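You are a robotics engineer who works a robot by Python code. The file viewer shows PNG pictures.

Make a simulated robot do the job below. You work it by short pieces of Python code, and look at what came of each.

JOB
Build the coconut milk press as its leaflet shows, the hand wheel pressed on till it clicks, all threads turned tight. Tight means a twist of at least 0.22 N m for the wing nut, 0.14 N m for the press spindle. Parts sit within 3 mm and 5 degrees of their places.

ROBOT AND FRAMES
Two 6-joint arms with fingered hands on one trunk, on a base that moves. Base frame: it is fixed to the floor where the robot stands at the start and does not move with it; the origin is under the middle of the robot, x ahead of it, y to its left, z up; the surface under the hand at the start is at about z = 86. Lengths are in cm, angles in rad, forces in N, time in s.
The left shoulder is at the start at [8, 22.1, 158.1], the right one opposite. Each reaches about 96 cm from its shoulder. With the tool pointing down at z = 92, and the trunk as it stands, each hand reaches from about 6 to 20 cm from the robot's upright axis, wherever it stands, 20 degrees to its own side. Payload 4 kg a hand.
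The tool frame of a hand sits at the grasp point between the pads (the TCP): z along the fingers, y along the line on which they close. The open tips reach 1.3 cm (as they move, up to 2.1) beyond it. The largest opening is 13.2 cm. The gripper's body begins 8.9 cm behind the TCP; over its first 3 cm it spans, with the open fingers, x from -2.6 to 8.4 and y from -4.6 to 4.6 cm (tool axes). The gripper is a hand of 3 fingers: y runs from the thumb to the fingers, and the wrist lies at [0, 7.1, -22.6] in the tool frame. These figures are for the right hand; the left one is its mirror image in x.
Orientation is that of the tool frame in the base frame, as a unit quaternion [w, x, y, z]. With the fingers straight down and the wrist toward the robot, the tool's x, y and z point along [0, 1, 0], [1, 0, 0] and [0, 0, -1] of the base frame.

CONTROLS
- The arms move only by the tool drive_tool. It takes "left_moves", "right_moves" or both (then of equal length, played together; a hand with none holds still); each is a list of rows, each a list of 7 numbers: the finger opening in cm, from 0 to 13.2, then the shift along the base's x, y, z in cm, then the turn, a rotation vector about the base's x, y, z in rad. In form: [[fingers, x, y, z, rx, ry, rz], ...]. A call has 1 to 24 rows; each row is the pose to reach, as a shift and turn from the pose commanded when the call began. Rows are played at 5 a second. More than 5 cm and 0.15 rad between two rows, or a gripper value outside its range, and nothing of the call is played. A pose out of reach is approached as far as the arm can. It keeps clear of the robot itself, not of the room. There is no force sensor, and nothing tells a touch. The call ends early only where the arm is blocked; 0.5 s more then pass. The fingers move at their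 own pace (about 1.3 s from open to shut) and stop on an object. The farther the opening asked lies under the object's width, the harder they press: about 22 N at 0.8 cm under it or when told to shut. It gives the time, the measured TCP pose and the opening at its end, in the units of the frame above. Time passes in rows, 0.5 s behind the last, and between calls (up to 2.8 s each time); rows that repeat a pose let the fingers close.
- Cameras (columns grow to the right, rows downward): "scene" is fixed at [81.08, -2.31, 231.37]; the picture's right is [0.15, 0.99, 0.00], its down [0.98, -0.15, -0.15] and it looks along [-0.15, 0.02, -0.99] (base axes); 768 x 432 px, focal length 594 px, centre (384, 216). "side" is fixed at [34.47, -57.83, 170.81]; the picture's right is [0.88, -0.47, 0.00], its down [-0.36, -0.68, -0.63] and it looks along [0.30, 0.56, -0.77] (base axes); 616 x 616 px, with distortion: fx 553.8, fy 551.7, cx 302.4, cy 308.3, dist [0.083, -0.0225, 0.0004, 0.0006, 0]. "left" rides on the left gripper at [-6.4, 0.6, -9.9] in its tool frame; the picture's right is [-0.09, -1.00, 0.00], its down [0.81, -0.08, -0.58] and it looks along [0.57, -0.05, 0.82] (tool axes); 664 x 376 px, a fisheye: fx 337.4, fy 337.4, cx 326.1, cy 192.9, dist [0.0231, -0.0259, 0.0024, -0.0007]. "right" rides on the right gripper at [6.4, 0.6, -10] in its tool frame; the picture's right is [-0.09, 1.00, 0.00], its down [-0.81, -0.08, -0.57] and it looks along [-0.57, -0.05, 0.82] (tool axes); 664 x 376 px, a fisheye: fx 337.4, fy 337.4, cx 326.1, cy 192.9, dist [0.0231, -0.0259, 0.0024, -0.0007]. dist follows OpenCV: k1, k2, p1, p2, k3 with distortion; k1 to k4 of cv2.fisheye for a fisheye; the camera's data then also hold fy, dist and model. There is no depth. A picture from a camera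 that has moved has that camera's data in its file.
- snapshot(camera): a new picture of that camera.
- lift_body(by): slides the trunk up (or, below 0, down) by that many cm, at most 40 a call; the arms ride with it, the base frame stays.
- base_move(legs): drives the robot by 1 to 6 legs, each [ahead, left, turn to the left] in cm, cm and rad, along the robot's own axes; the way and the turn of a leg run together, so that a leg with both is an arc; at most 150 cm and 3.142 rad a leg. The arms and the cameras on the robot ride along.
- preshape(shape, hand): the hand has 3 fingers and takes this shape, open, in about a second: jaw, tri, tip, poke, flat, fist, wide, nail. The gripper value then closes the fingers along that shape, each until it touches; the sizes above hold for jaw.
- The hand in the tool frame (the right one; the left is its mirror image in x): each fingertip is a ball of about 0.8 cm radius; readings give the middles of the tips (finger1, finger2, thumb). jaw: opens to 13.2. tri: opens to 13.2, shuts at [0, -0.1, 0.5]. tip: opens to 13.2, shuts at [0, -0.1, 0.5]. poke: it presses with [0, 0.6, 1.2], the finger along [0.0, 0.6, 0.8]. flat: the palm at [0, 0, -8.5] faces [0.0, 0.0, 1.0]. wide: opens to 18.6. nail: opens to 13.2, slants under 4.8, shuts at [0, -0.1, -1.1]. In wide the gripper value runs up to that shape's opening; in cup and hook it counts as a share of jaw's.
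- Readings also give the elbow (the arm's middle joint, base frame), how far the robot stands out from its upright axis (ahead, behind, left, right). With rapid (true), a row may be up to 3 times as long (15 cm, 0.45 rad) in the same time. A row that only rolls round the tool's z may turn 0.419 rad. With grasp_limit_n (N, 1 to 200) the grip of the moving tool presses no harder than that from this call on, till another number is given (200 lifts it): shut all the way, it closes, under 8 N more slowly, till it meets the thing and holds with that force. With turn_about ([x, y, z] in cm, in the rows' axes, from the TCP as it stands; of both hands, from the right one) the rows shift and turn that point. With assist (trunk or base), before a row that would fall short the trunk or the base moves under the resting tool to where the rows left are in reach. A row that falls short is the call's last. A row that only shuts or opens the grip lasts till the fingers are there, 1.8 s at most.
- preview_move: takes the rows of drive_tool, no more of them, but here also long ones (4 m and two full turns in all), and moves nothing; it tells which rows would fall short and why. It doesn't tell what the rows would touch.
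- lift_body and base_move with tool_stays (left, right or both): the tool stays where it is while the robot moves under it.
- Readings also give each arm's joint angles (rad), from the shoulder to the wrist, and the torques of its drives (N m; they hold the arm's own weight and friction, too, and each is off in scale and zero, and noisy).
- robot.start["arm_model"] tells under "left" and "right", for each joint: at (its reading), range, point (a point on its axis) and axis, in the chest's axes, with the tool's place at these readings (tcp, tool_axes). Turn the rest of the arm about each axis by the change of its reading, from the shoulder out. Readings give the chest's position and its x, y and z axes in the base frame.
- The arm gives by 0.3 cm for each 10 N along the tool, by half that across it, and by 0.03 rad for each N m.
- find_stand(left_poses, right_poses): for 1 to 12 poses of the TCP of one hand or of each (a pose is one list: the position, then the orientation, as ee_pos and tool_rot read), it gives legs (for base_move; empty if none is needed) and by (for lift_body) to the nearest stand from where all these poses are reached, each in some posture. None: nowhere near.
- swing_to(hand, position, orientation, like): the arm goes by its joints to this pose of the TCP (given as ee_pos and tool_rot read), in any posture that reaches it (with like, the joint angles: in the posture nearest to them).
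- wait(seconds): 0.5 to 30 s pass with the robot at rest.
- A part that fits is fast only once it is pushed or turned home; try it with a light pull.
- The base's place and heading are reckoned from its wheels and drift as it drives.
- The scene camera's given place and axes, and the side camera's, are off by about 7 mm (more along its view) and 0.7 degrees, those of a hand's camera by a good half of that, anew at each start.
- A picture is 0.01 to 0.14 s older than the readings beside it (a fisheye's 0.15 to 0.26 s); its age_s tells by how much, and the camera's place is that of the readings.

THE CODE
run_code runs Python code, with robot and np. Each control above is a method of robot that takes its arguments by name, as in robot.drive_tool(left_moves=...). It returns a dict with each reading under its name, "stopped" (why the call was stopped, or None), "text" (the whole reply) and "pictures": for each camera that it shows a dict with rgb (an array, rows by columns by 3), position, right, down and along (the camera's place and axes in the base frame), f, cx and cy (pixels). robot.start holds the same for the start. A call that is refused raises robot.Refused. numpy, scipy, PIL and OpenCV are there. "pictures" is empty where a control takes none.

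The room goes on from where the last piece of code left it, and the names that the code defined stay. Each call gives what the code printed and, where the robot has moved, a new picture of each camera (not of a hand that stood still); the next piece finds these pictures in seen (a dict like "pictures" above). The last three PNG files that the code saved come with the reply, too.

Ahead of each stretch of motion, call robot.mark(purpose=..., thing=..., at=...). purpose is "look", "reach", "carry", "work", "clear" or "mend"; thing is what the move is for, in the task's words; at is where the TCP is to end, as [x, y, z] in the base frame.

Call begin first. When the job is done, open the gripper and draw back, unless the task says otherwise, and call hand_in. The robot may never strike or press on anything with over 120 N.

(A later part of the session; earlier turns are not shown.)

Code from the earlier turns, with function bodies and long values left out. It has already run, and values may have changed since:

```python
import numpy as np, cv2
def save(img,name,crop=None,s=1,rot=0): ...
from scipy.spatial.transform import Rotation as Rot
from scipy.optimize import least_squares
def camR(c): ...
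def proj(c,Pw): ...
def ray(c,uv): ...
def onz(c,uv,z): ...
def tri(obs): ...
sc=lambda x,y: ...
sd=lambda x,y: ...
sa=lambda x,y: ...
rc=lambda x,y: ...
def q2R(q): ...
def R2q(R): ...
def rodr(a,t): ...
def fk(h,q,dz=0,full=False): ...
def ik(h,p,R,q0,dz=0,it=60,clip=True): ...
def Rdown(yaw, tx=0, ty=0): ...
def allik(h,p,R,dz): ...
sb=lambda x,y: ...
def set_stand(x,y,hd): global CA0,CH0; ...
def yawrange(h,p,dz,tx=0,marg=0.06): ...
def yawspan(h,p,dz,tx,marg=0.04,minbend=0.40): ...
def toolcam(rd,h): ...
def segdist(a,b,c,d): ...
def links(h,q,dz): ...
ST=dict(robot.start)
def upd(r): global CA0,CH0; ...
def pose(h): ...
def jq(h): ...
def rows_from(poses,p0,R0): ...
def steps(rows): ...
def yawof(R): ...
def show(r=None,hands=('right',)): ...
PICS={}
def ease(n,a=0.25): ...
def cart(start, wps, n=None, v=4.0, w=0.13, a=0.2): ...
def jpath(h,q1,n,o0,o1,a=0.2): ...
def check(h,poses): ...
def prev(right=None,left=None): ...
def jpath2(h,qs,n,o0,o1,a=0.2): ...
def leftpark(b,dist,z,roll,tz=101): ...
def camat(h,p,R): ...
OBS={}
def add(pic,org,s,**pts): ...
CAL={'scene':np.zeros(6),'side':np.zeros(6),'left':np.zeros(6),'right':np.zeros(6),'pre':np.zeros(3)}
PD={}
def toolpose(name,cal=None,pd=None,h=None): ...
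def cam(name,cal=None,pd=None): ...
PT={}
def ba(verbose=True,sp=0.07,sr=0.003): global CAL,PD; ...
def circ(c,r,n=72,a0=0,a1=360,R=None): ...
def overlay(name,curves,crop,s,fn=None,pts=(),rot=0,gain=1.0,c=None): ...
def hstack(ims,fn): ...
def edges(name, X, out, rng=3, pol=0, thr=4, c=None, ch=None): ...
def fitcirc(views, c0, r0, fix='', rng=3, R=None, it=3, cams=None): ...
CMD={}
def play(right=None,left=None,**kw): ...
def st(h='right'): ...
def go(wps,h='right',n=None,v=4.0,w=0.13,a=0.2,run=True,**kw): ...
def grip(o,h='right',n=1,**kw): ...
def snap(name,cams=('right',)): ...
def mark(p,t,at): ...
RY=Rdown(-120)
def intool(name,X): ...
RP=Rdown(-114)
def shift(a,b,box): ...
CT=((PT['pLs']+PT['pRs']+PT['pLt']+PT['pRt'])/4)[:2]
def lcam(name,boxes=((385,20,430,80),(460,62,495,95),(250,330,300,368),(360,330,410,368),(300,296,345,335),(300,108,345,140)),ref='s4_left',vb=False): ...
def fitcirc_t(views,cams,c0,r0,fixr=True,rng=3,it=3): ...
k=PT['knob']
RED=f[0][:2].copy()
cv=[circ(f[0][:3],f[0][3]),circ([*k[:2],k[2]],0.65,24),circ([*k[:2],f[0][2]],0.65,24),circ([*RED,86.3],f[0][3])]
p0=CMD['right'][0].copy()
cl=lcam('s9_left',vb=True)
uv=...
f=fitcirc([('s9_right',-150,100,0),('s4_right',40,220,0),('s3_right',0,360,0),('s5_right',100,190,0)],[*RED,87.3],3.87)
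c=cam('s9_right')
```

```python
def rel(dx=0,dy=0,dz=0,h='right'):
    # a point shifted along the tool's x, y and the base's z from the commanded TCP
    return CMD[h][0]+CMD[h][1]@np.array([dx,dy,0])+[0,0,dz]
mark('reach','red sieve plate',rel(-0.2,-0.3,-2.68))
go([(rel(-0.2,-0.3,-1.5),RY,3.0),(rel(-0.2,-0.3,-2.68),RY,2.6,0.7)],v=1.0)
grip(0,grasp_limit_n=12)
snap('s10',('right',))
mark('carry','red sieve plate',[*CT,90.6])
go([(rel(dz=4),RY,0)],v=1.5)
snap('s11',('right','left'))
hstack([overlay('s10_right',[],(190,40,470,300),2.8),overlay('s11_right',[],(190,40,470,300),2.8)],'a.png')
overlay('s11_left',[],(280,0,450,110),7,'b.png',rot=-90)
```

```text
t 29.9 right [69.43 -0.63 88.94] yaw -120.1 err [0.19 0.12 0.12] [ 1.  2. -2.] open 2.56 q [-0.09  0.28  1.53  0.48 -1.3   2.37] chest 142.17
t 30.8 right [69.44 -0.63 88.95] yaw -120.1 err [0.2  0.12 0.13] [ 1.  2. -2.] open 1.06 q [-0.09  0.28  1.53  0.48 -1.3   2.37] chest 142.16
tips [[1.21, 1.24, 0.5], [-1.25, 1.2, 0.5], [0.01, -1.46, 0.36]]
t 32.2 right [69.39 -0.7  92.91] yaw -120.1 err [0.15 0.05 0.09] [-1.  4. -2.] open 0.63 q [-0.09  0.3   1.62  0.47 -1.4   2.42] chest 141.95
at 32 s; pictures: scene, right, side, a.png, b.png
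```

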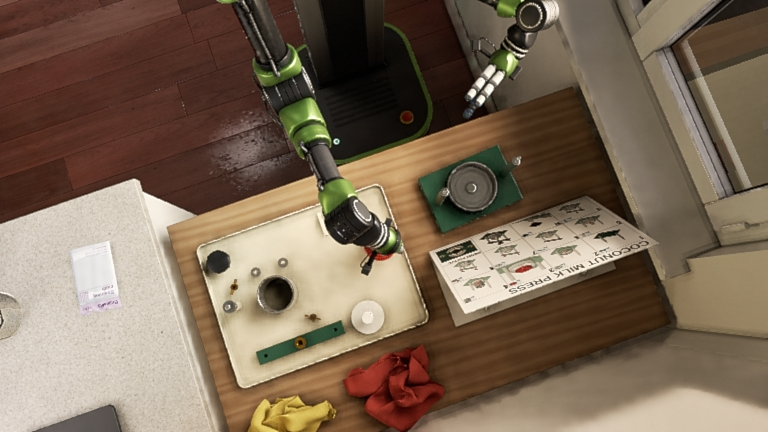

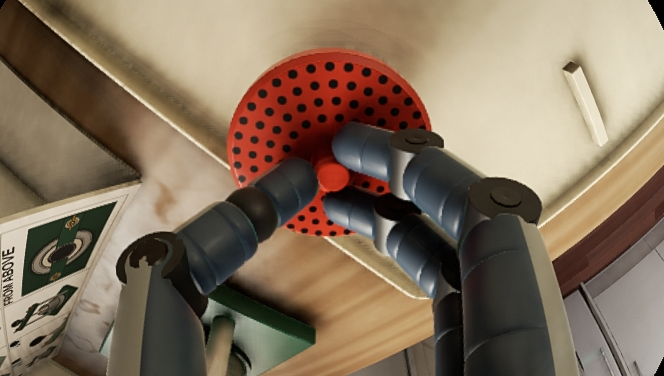

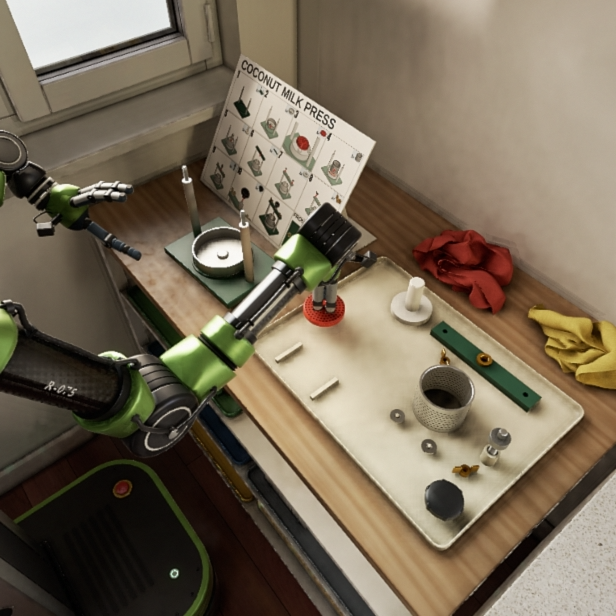

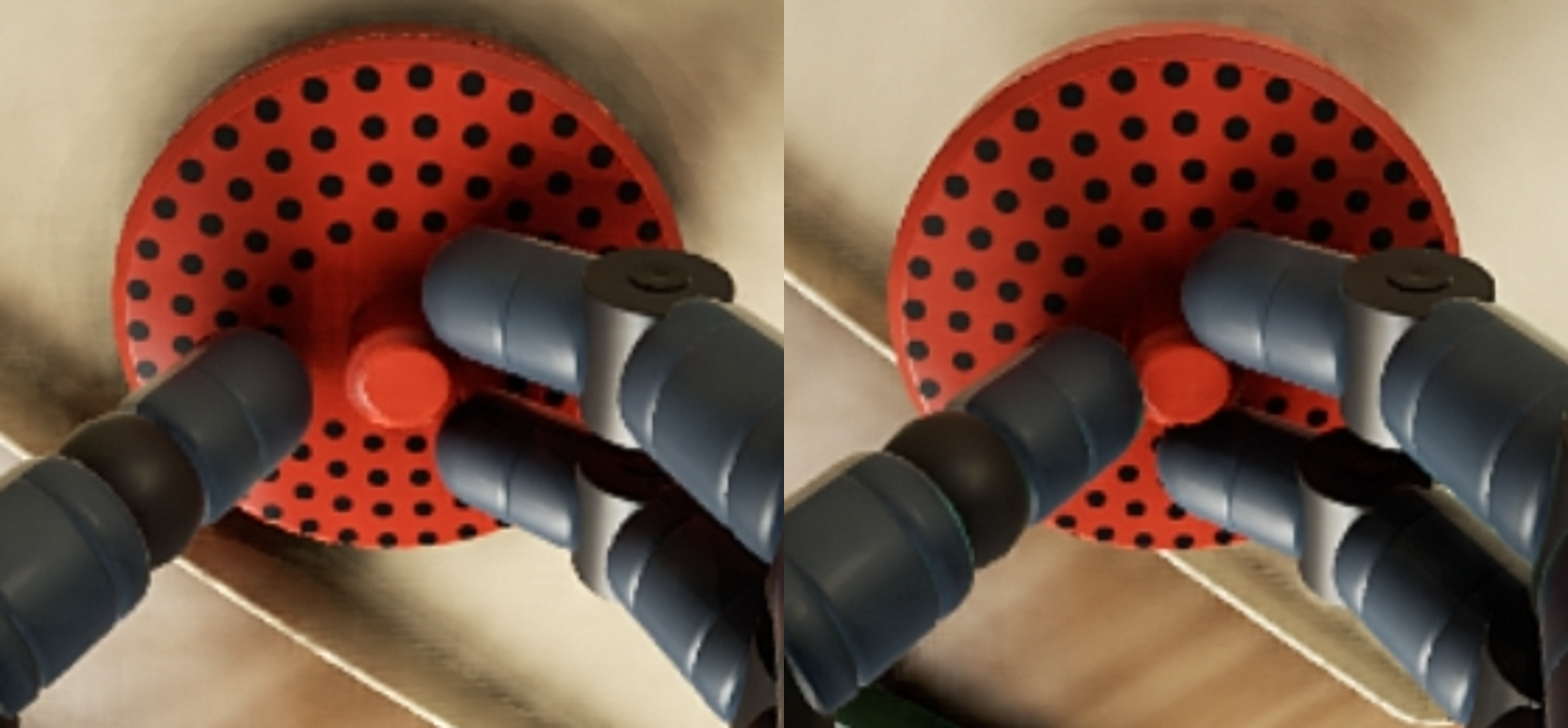

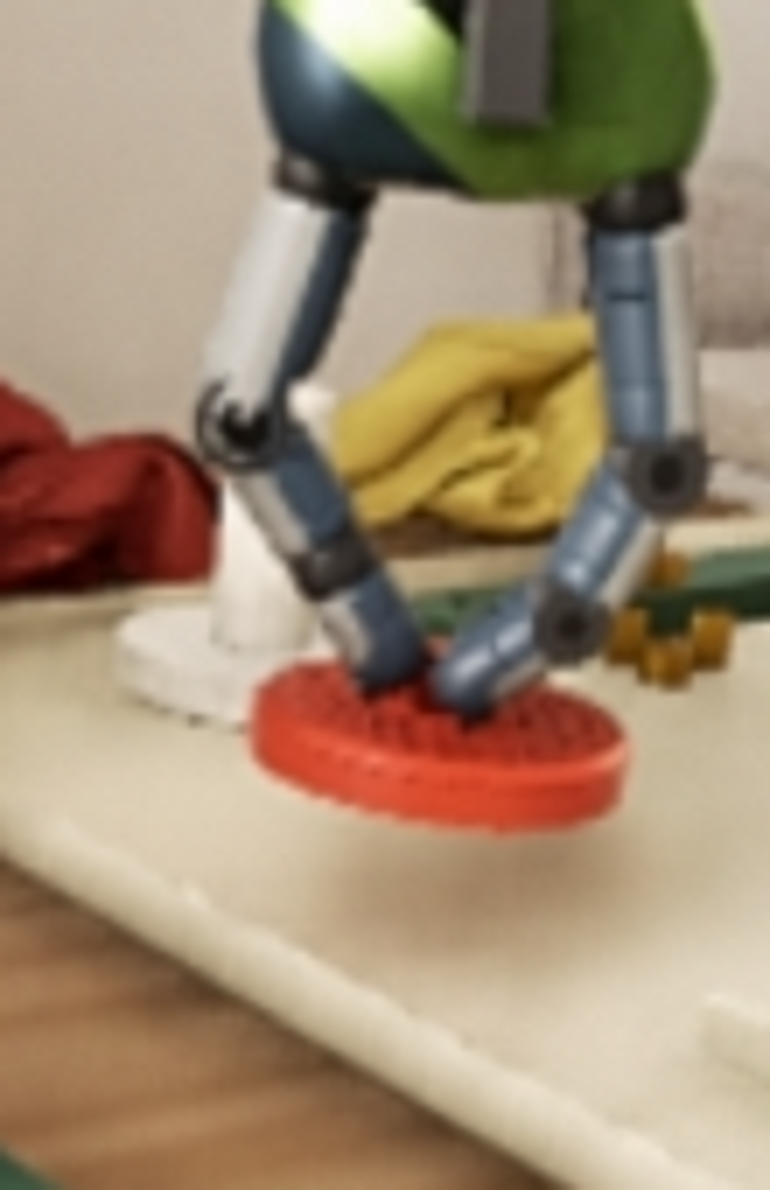

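```python
from scipy import ndimage as ndi
def dots(name):
    I=PICS[name]['rgb'].astype(float); red=(I[...,0]>110)&(I[...,0]>2*I[...,1]); m=~red
    lab,n=ndi.label(m); out=[]
    for i,sl in enumerate(ndi.find_objects(lab)):
        a=(lab[sl]==i+1); 
        if 12<a.sum()<130 and a.sum()>0.62*a.size and I[sl][a].mean()<60: yy,xx=np.nonzero(a); out.append((sl[1].start+xx.mean()+.5,sl[0].start+yy.mean()+.5))
    return np.array(out)
d9=dots('s9_right'); X=onz(cam('s9_right'),d9,87.55); c0=onz(cam('s9_right'),uv,87.55).mean(0); rr=np.linalg.norm(X-c0,axis=1)
RR=np.array([rr[np.abs(rr-a)<0.25].mean() for a in (1.74,2.32,2.9,3.45)]); print(len(d9),RR)
def platepose(name,c0):
    c=cam(name); d=ray(c,dots(name))
    def f(x):
        n=Rot.from_rotvec([x[3],x[4],0]).apply([0,0,1]); t=((x[:3]-c['position'])@n)/(d@n); r=np.linalg.norm(c['position']+d*t[:,None]-x[:3],axis=1)
        return r-RR[np.abs(r[:,None]-RR).argmin(1)]
    s=least_squares(f,np.r_[c0,0,0],loss='cauchy',f_scale=0.03); return s.x,len(d),np.median(np.abs(s.fun))
print(platepose('s9_right',c0))
p,R=toolpose('s11_right'); x=platepose('s11_right',p+R@np.array([0,0.2,1.35])); print(x,intool('s11_right',x[0][:3]))
print(ST['right_fingertips'])
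```

```text
80 [1.734 2.343 2.945 3.559]
(array([69.234, -1.049, 87.585, -0.001, -0.01 ]), 80, np.float64(0.003310181615716168))
(array([69.224, -1.009, 91.506,  0.035, -0.015]), 32, np.float64(0.003004589102841848)) [0.016 0.346 1.405]
[[1.28, 1.26, 0.49], [-1.16, 0.72, 0.39], [0.05, -1.0, 0.27]]
at 32 s; pictures: none, as the robot has not moved
```

```python
def level(Rt,n_tool):
    n=Rt@n_tool; ax=np.cross(n,[0,0,1]); return Rot.from_rotvec(ax/np.linalg.norm(ax)*np.arcsin(np.linalg.norm(ax))).as_matrix()@Rt
n_t=R.T@Rot.from_rotvec([x[0][3],x[0][4],0]).apply([0,0,1]); o_t=intool('s11_right',x[0][:3])
RP2=level(RP,n_t); T=np.array([*CT,0])-RP2@o_t-[0.12,0.08,0]; print(T)
mark('carry','red sieve plate',[*T[:2],90.8])
go([([68,1,101],RY,0),([65,8,109],Rdown(-117),0),([60.3,17.5,111.5],RP2,0),([*T[:2],108.5],RP2,0),([*T[:2],99],RP2,0,0.8),([*T[:2],92.3],RP2,0,0.6)])
snap('s12',('right','left','side'))
p,R=toolpose('s12_right'); x=platepose('s12_right',p+R@o_t); print('plate',x,intool('s12_right',x[0][:3]))
f=fitcirc([('s12_right',-110,30,0),('s12_right',100,190,0)],[*CT,91.0],5.86,fix='r',rng=6); print('bowl',f)
cl=lcam('s12_left',vb=True)
cv=[circ(f[0][:3],5.86),circ(x[0][:3]-[0,0,0.2],3.9)]
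overlay('s12_right',cv,(70,0,610,340),2.5,'a.png',gain=1.3,pts=[PT['bNL'],PT['bNR'],PT['bFL']])
overlay('s12_left',cv,(340,110,530,310),5,'b.png',rot=-90,gain=1.4,c=cl)
```

```text
[58.589 23.461  1.39 ]
t 36.4 right [58.74 23.79 92.21] yaw -114.0 err [ 0.15  0.33 -0.09] [-4.  8. -0.] open 0.56 q [-0.62  0.43  1.42  0.22 -1.24  2.79] chest 142.06
plate (array([58.589, 23.384, 90.826, -0.007, -0.003]), 32, np.float64(0.004762298002566556)) [0.033 0.365 1.403]
bowl (array([58.603, 23.143, 90.641,  5.86 ]), 0.33, 33)
lcam 4
at 36 s; pictures: scene, right, side, a.png, b.png
```

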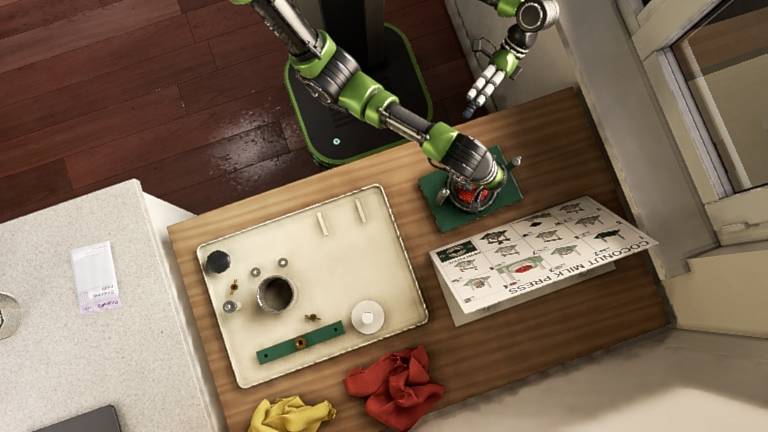

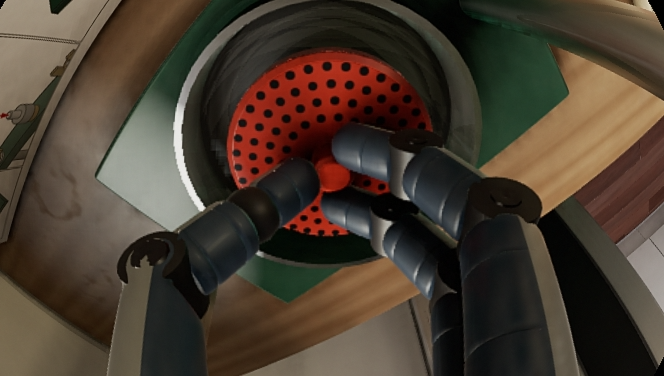

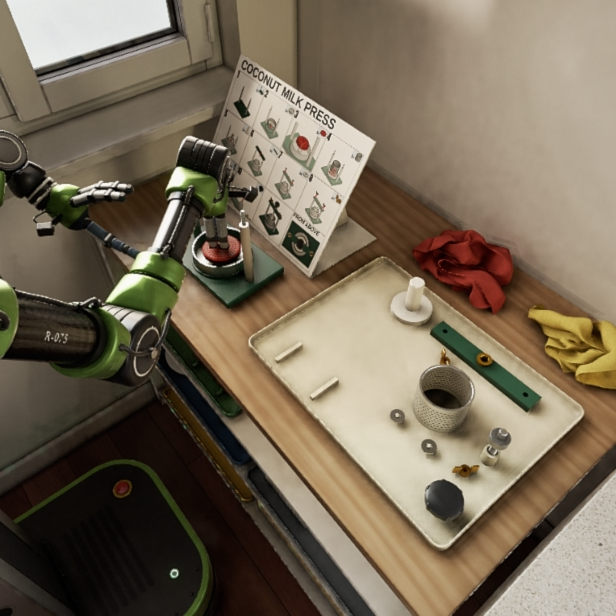

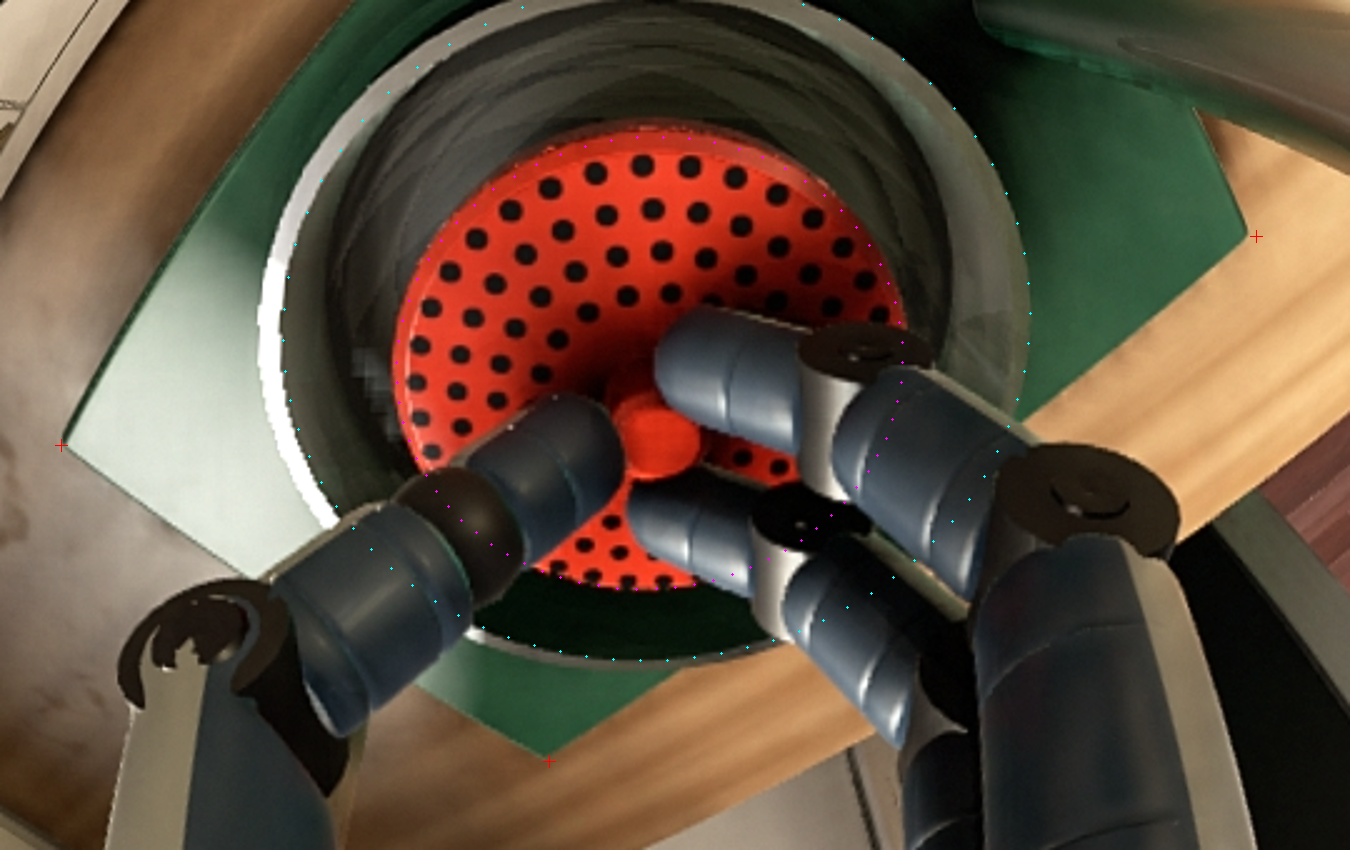

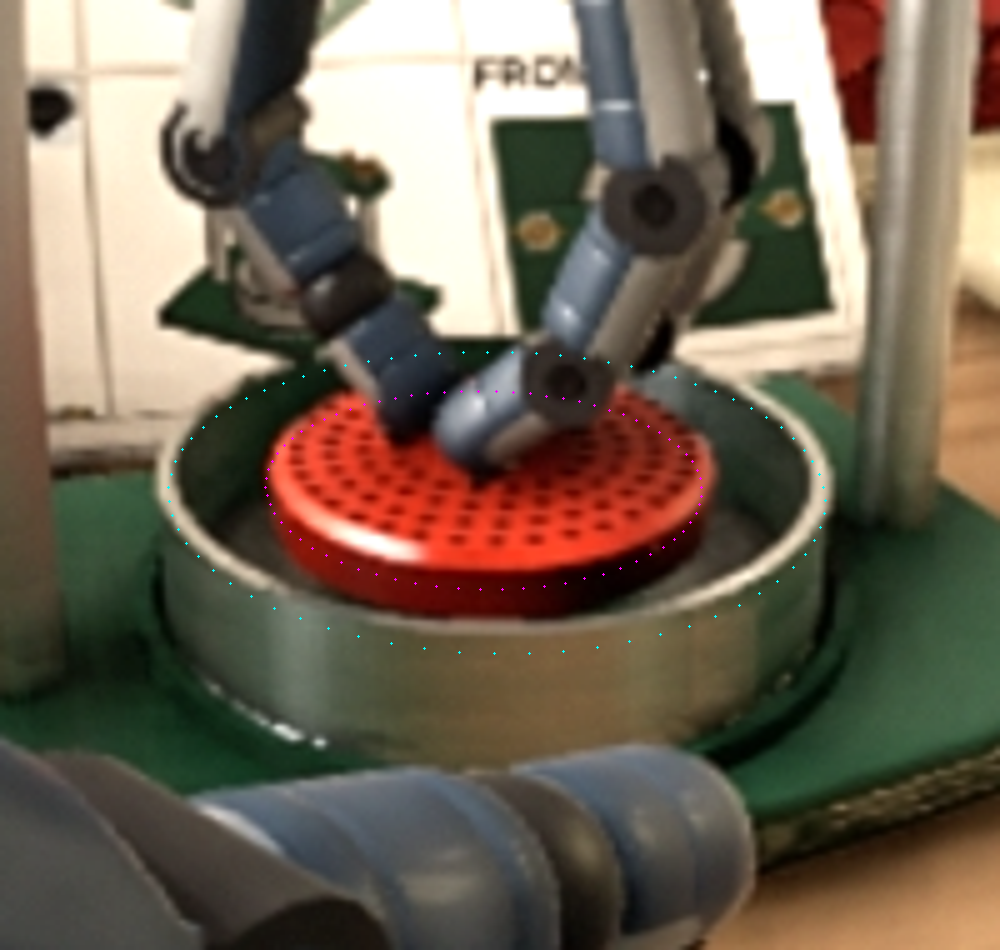

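```python
add('s12_right',(70,0),2.5,bNR=(1248,234),bFL=(63,446),bNL=(547,758))
s=ba(sp=0.14,sr=0.003,verbose=False); print(PD['s12_right'],CAL['right'])
CT=((PT['pLs']+PT['pRs']+PT['pLt']+PT['pRt'])/4)[:2]; print('CT',CT,((PT['bNL']+PT['bNR']+PT['bFL']+PT['bFR'])/4))
def circ_from_px(c,uvs,z0,r=None):
    d=ray(c,uvs)
    def f(x):
        z=x[2] if r else z0; X=c['position']+d*((z-c['position'][2])/d[:,2])[:,None]
        return np.linalg.norm(X[:,:2]-x[:2],axis=1)-(r or x[2])
    X=onz(c,uvs,z0); s=least_squares(f,[*X[:,:2].mean(0),z0 if r else 3]); return s.x,s.fun.round(2)
c=cam('s12_right'); rim=np.array([(258,330),(297,190),(378,85),(1029,300),(1018,405),(948,115),(640,667),(500,647),(316,520),(740,658),(860,28)])/2.5+[70,0]
print(circ_from_px(c,rim,91.0),circ_from_px(c,rim,91.0,5.88))
x=platepose('s12_right',toolpose('s12_right')[0]+R@o_t); print('plate',x)
cl=lcam('s12_left'); print(fitcirc([('s12_left',90,270,0)],[*CT,91.05],5.88,fix='rz',cams=[cl],rng=1.5))
print(fitcirc([('s12_left',60,280,0)],[x[0][0],x[0][1],x[0][2]-0.25],3.95,fix='r',cams=[cl],rng=2))
```

```text
[-0.006 -0.085  0.131 -0.001  0.001 -0.002] [-0.276 -0.042  0.208  0.013  0.006 -0.003]
CT [58.527 23.188] [58.619 23.152 87.807]
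(array([58.722, 23.238,  5.916]), array([ 0.05, -0.03, -0.05,  0.04,  0.07, -0.09, -0.1 , -0.04,  0.1 ,  0.03,  0.04])) (array([58.756, 23.224, 91.068]), array([ 0.05, -0.03, -0.05,  0.03,  0.07, -0.09, -0.1 , -0.04,  0.1 ,  0.02,  0.03]))
plate (array([58.581, 23.296, 90.968, -0.008, -0.002]), 32, np.float64(0.004762293063736767))
(array([58.517, 23.134, 91.05 ,  5.88 ]), 0.11, 21)
(array([58.631, 23.271, 90.959,  3.95 ]), 0.21, 55)
at 36 s; pictures: none, as the robot has not moved
```

```python
p0=CMD['right'][0]+[0.0,-0.12,0]
go([(p0-[0,0,0.6],RP2,0),(p0-[0,0,1.6],RP2,0,0.7)],v=0.5)
snap('s13',('right','left'))
p,R=toolpose('s13_right'); x=platepose('s13_right',p+R@o_t); print('plate',x,intool('s13_right',x[0][:3]))
cl=lcam('s13_left'); f=fitcirc([('s13_left',-90,90,0)],[58.6,23.2,x[0][2]-0.2],3.95,fix='rx',cams=[cl],rng=4); print(f)
overlay('s13_left',[circ([58.6,23.17,89.15],3.95)],(380,110,530,310),5,'b.png',rot=-90,gain=1.4,c=cl)
```

```text
t 37.7 right [58.68 23.5  91.03] yaw -114.1 err [0.09 0.16 0.33] [-3.  5. -2.] open 0.57 q [-0.61  0.42  1.4   0.23 -1.2   2.78] chest 141.96
plate (array([58.546, 23.081, 89.723, -0.004, -0.013]), 17, np.float64(0.0013000641168319227)) [0.052 0.377 1.325]
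(array([58.6  , 23.065, 89.472,  3.95 ]), 0.28, 27)
at 38 s; pictures: scene, right, side, b.png
```

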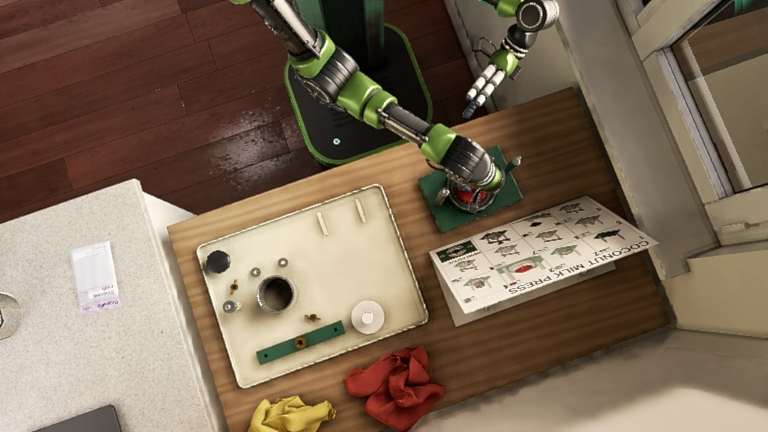

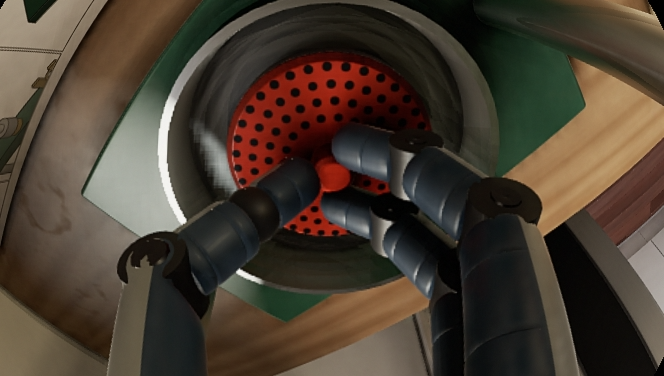

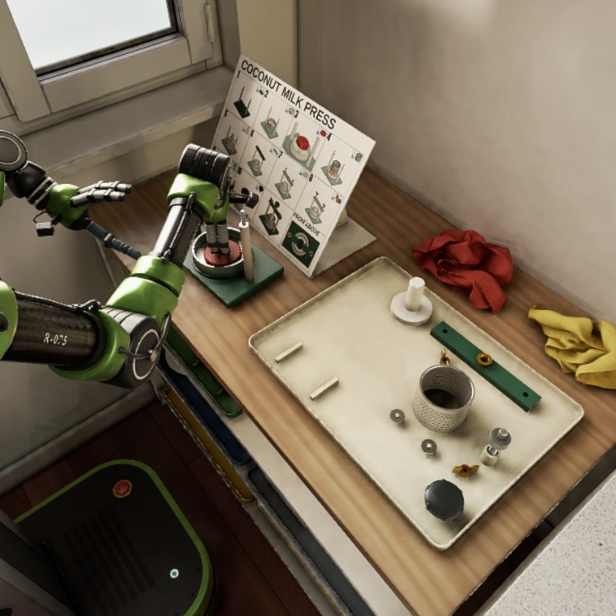

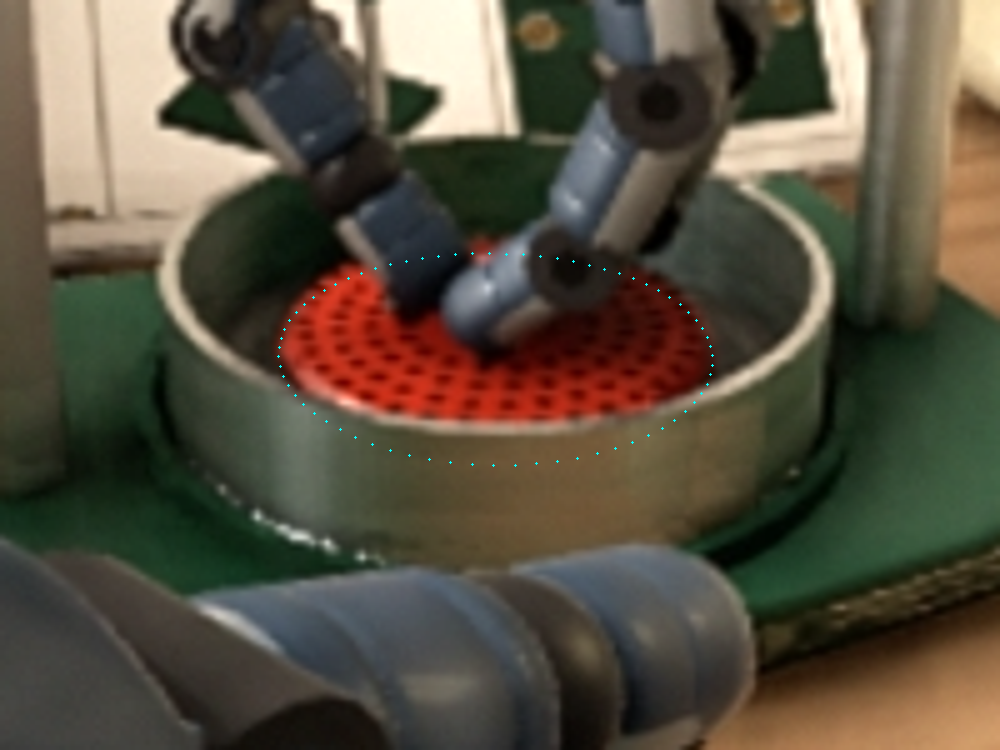

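```python
cl9=lcam('s9_left')
cv=[circ([58.6,23.15,88.55],1.0,30),circ([58.6,23.15,88.4],1.2,30),circ([58.6,23.15,88.0],1.2,30),circ([58.6,23.15,88.0],5.6)]
i1=overlay('s9_left',cv,(420,170,470,250),9,rot=-90,gain=1.4,c=cl9)
b=PT['boss']; print(b)
cv=[circ([b[0],b[1],87.05],1.0,30),circ([b[0],b[1],86.9],1.2,30),circ([b[0],b[1],86.5],1.2,30),circ([b[0],b[1],86.5],5.6)]
i2=overlay('s5_right',cv,(280,85,360,165),9,gain=1.6)
hstack([i1,i2],'a.png')
print('boss top',fitcirc([('s5_right',0,360,0),('s4_right',0,360,0),('s3_right',0,360,0)],[b[0],b[1],86.9],1.2,rng=1.5))
print('floor edge',fitcirc([('s5_right',70,240,0)],[b[0],b[1],86.5],5.6,fix='xyr',rng=4))
print('rim in',fitcirc([('s5_right',-60,30,-0),('s5_right',100,200,0),('s4_right',30,270,0)],[b[0],b[1],89.5],5.6,fix='xy',rng=1.5))
cl=lcam('s11_left'); xx=platepose('s11_right',toolpose('s11_right')[0]+[0,0,-1.4])[0]; Rp=Rot.from_rotvec([xx[3],xx[4],0]).as_matrix()
cv=[circ(xx[:3],3.75,R=Rp),circ(xx[:3]-[0,0,0.2],3.95,R=Rp),circ(xx[:3]-[0,0,1.2],3.95,R=Rp)]
i1=overlay('s11_left',cv,(365,15,410,90),10,rot=-90,c=cl)
i2=overlay('s0_left',[],(140,160,270,290),6,rot=-90)
hstack([i1,i2],'b.png')
```

```text
[ 72.601 -14.524  87.07 ]
boss top (array([ 72.584, -14.554,  87.037,   1.179]), 0.31, 215)
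floor edge (array([ 72.601, -14.524,  86.595,   5.6  ]), 0.5, 22)
rim in (array([ 72.601, -14.524,  89.399,   5.69 ]), 0.25, 65)
at 38 s; pictures: a.png, b.png
```

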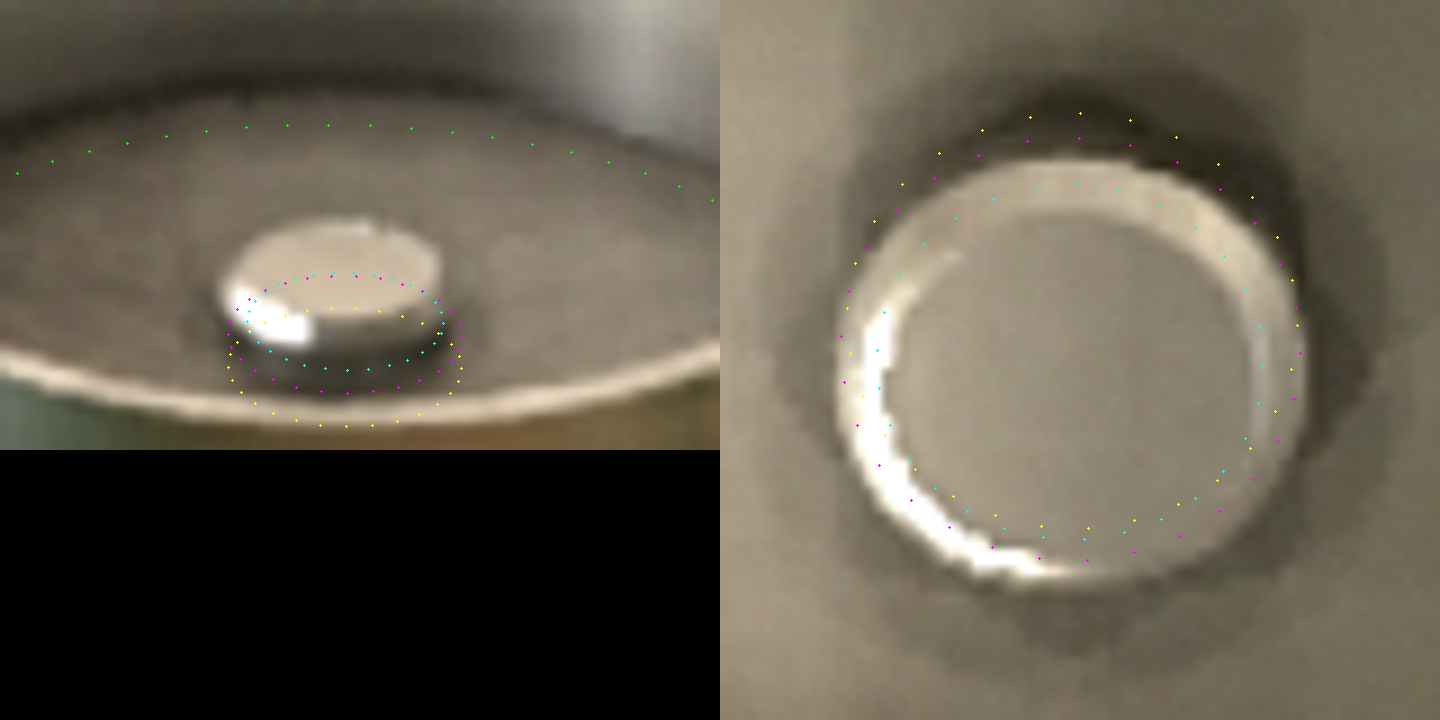

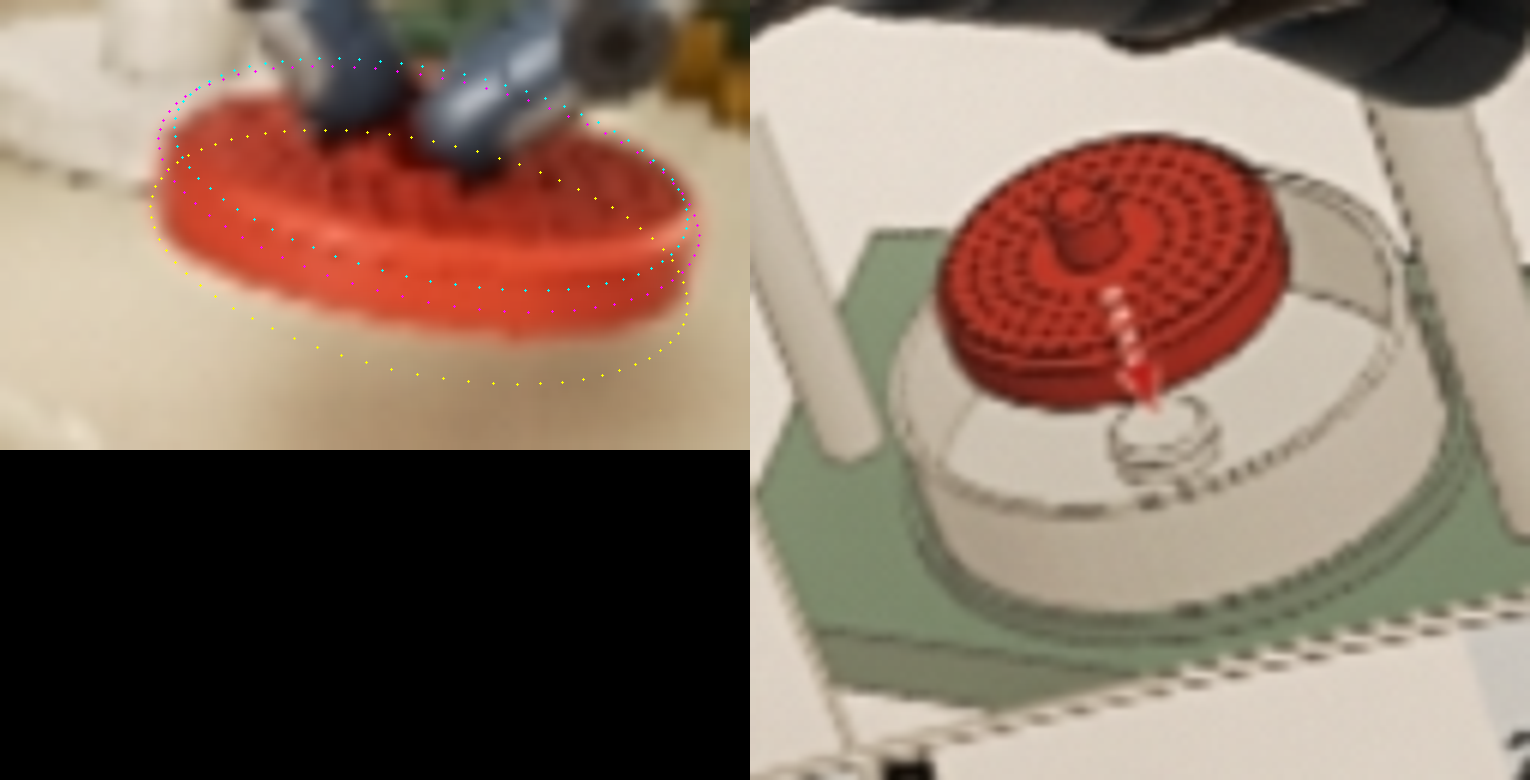

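```python
print(tri([(cl9,(450.0,213.2)),(cam('s9_side'),(222.75,254.75)),(cam('s9_scene'),(471.3,187.5))]))
f=fitcirc([('s9_left',0,360,0)],[58.6,23.15,91.05],5.88,fix='r',cams=[cl9],rng=2); print(f)
for z in (88.6,88.8,89.0): print(onz(cl9,(450.0,213.2),z))
# bowl in the hand: outer rim, boss top and floor edge, all in the tool frame
p,R=toolpose('s7_right'); c=cam('s7_right')
g=fitcirc([('s7_right',0,360,0)],p+R@np.array([-0.1,0.25,1.6]),1.2,fix='r',rng=4); print('boss',g,intool('s7_right',g[0][:3]))
g=fitcirc([('s5_right',0,360,0)],[72.58,-14.55,87.0],1.2,fix='r',rng=2); print('boss',g)
cl7=lcam('s7_left'); print(tri([(cl7,(300+580/4.5,340-568/4.5)),(c,(329.5,162.5))]))
```

```text
(array([58.583, 23.141, 88.956]), [array([ 1.9, -1.8]), array([-0., -1.]), array([0.1, 0.1])])
(array([58.804, 23.023, 90.967,  5.88 ]), 0.24, 78)
[59.581 23.182 88.6  ]
[59.23  23.226 88.8  ]
[58.879 23.27  89.   ]
boss (array([58.445, 23.405, 90.989,  1.2  ]), 0.27, 86) [-0.193  0.234  1.697]
boss (array([ 72.594, -14.537,  87.195,   1.2  ]), 0.2, 86)
(array([58.582, 23.369, 91.314]), [array([ 0.1, -0.7]), array([-1.5,  0.5])])
at 38 s; pictures: none, as the robot has not moved
```

```python
f=fitcirc([('s9_side',0,360,0),('s9_scene',0,360,0),('s0_right',0,360,0)],[77.7,-26.9,93.3],4.4,rng=6,it=4); print('basket',f); BK=f[0]
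cv=[circ(BK[:3],BK[3]),circ([*BK[:2],86.3],BK[3]),circ(BK[:3],BK[3]-0.35)]
hstack([overlay('s0_right',cv,(480,0,660,160),4.5),overlay('s9_side',cv,(405,355,485,440),8)],'a.png')
pp=PT['pist']; print(pp)
cv=[circ(pp,1.2,30),circ([*pp[:2],87.6],3.9),circ([*pp[:2],86.3],3.9),circ([*pp[:2],87.6],1.2,30)]
hstack([overlay('s4_left',cv,(325,45,395,100),9,rot=-90),overlay('s9_side',cv,(385,270,440,330),9),overlay('s6_right',cv,(0,0,140,110),4)],'b.png')
```

```text
basket (array([ 77.156, -26.979,  93.847,   4.174]), 0.36, 196)
[85.732 -6.562 94.894]
at 38 s; pictures: a.png, b.png
```

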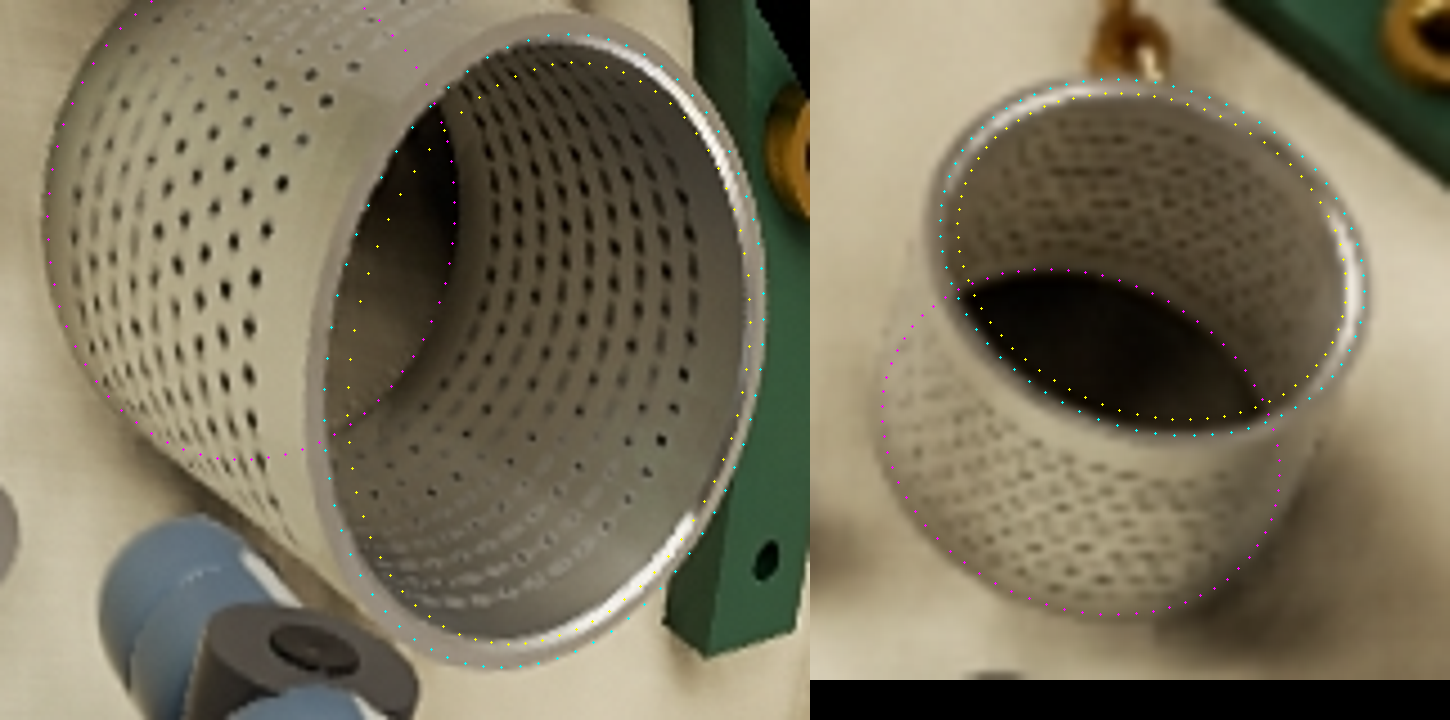

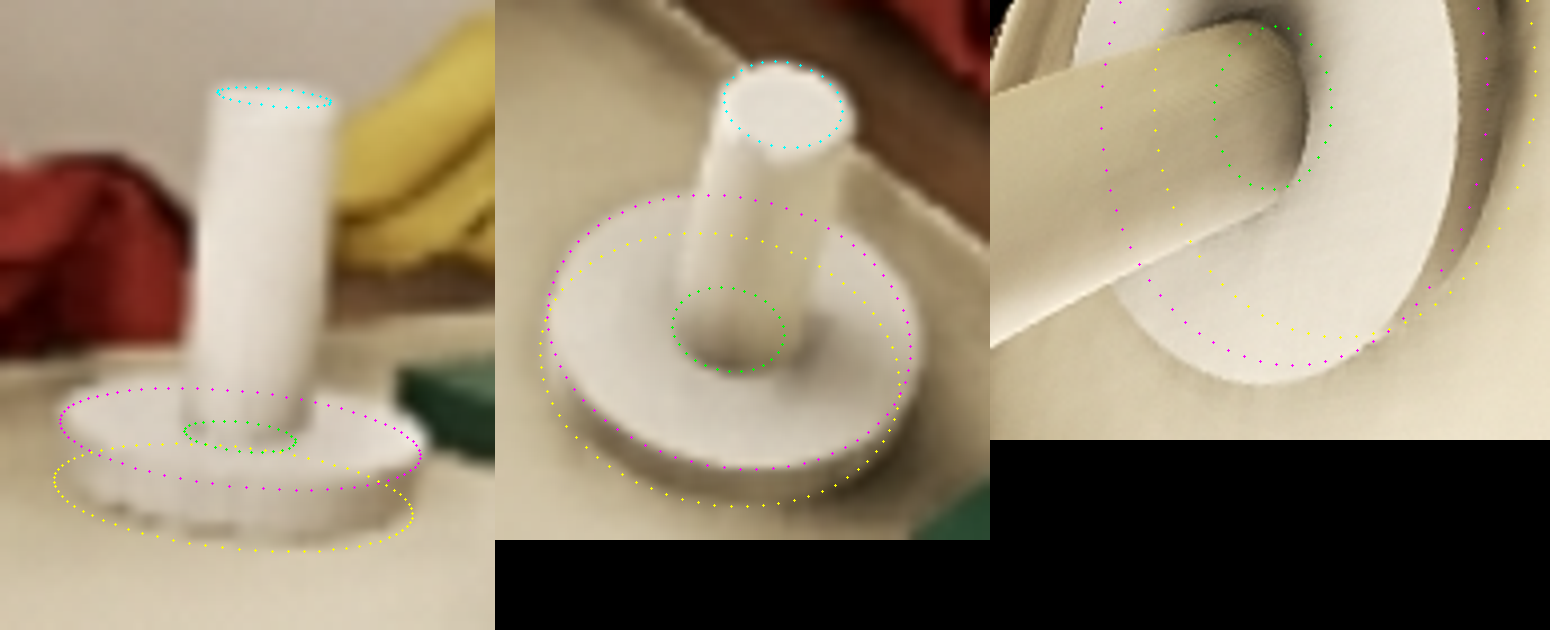

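```python
p0=CMD['right'][0].copy(); BK=np.array([77.1,-27.0])
mark('clear','red sieve plate',[*p0[:2],109])
go([(p0+[0,0,0.3],RP2,1.8)],n=3)
mark('reach','perforated basket',[*BK,92.8])
go([([*p0[:2],95],RP,3,0.7),([*p0[:2],106],RP,4),([60.5,17,110.5],RP,6),([68,-2,108],Rdown(-118),10),([76,-23,102],RY,11),([*BK,96.5],RY,11,0.6)])
snap('s14',('right','left','side','scene'))
f=fitcirc([('s14_right',-110,40,0),('s14_right',80,220,0),('s0_right',-100,100,0)],[*BK,93.85],4.4,rng=3); print(f,intool('s14_right',f[0][:3]))
overlay('s14_right',[circ(f[0][:3],f[0][3]),circ(f[0][:3],4.05)],(0,0,664,376),2.2,'a.png',pts=[PT[k] for k in ('wash1','wash2','wing1','wing2','spin','holeL','brass')])
cl=lcam('s14_left',vb=True)
overlay('s14_left',[circ([58.6,23.17,89.4],3.95)],(380,110,530,310),4,'b.png',rot=-90,gain=1.4,c=cl)
```

```text
t 39.1 right [58.62 23.42 91.12] yaw -114.1 err [0.03 0.08 0.12] [-3.  5. -2.] open 2.08 q [-0.61  0.42  1.4   0.22 -1.2   2.78] chest 141.96
t 45.2 right [ 77.27 -27.01  96.45] yaw -120.3 err [ 0.17 -0.01 -0.05] [-2.  9. -5.] open 10.91 q [ 0.43  0.52  1.38  0.66 -1.65  2.01] chest 142.06
(array([ 77.21 , -26.901,  93.696,   4.356]), 0.19, 73) [-0.089 -0.081  2.754]
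lcam 5
at 45 s; pictures: scene, right, side, a.png, b.png
```

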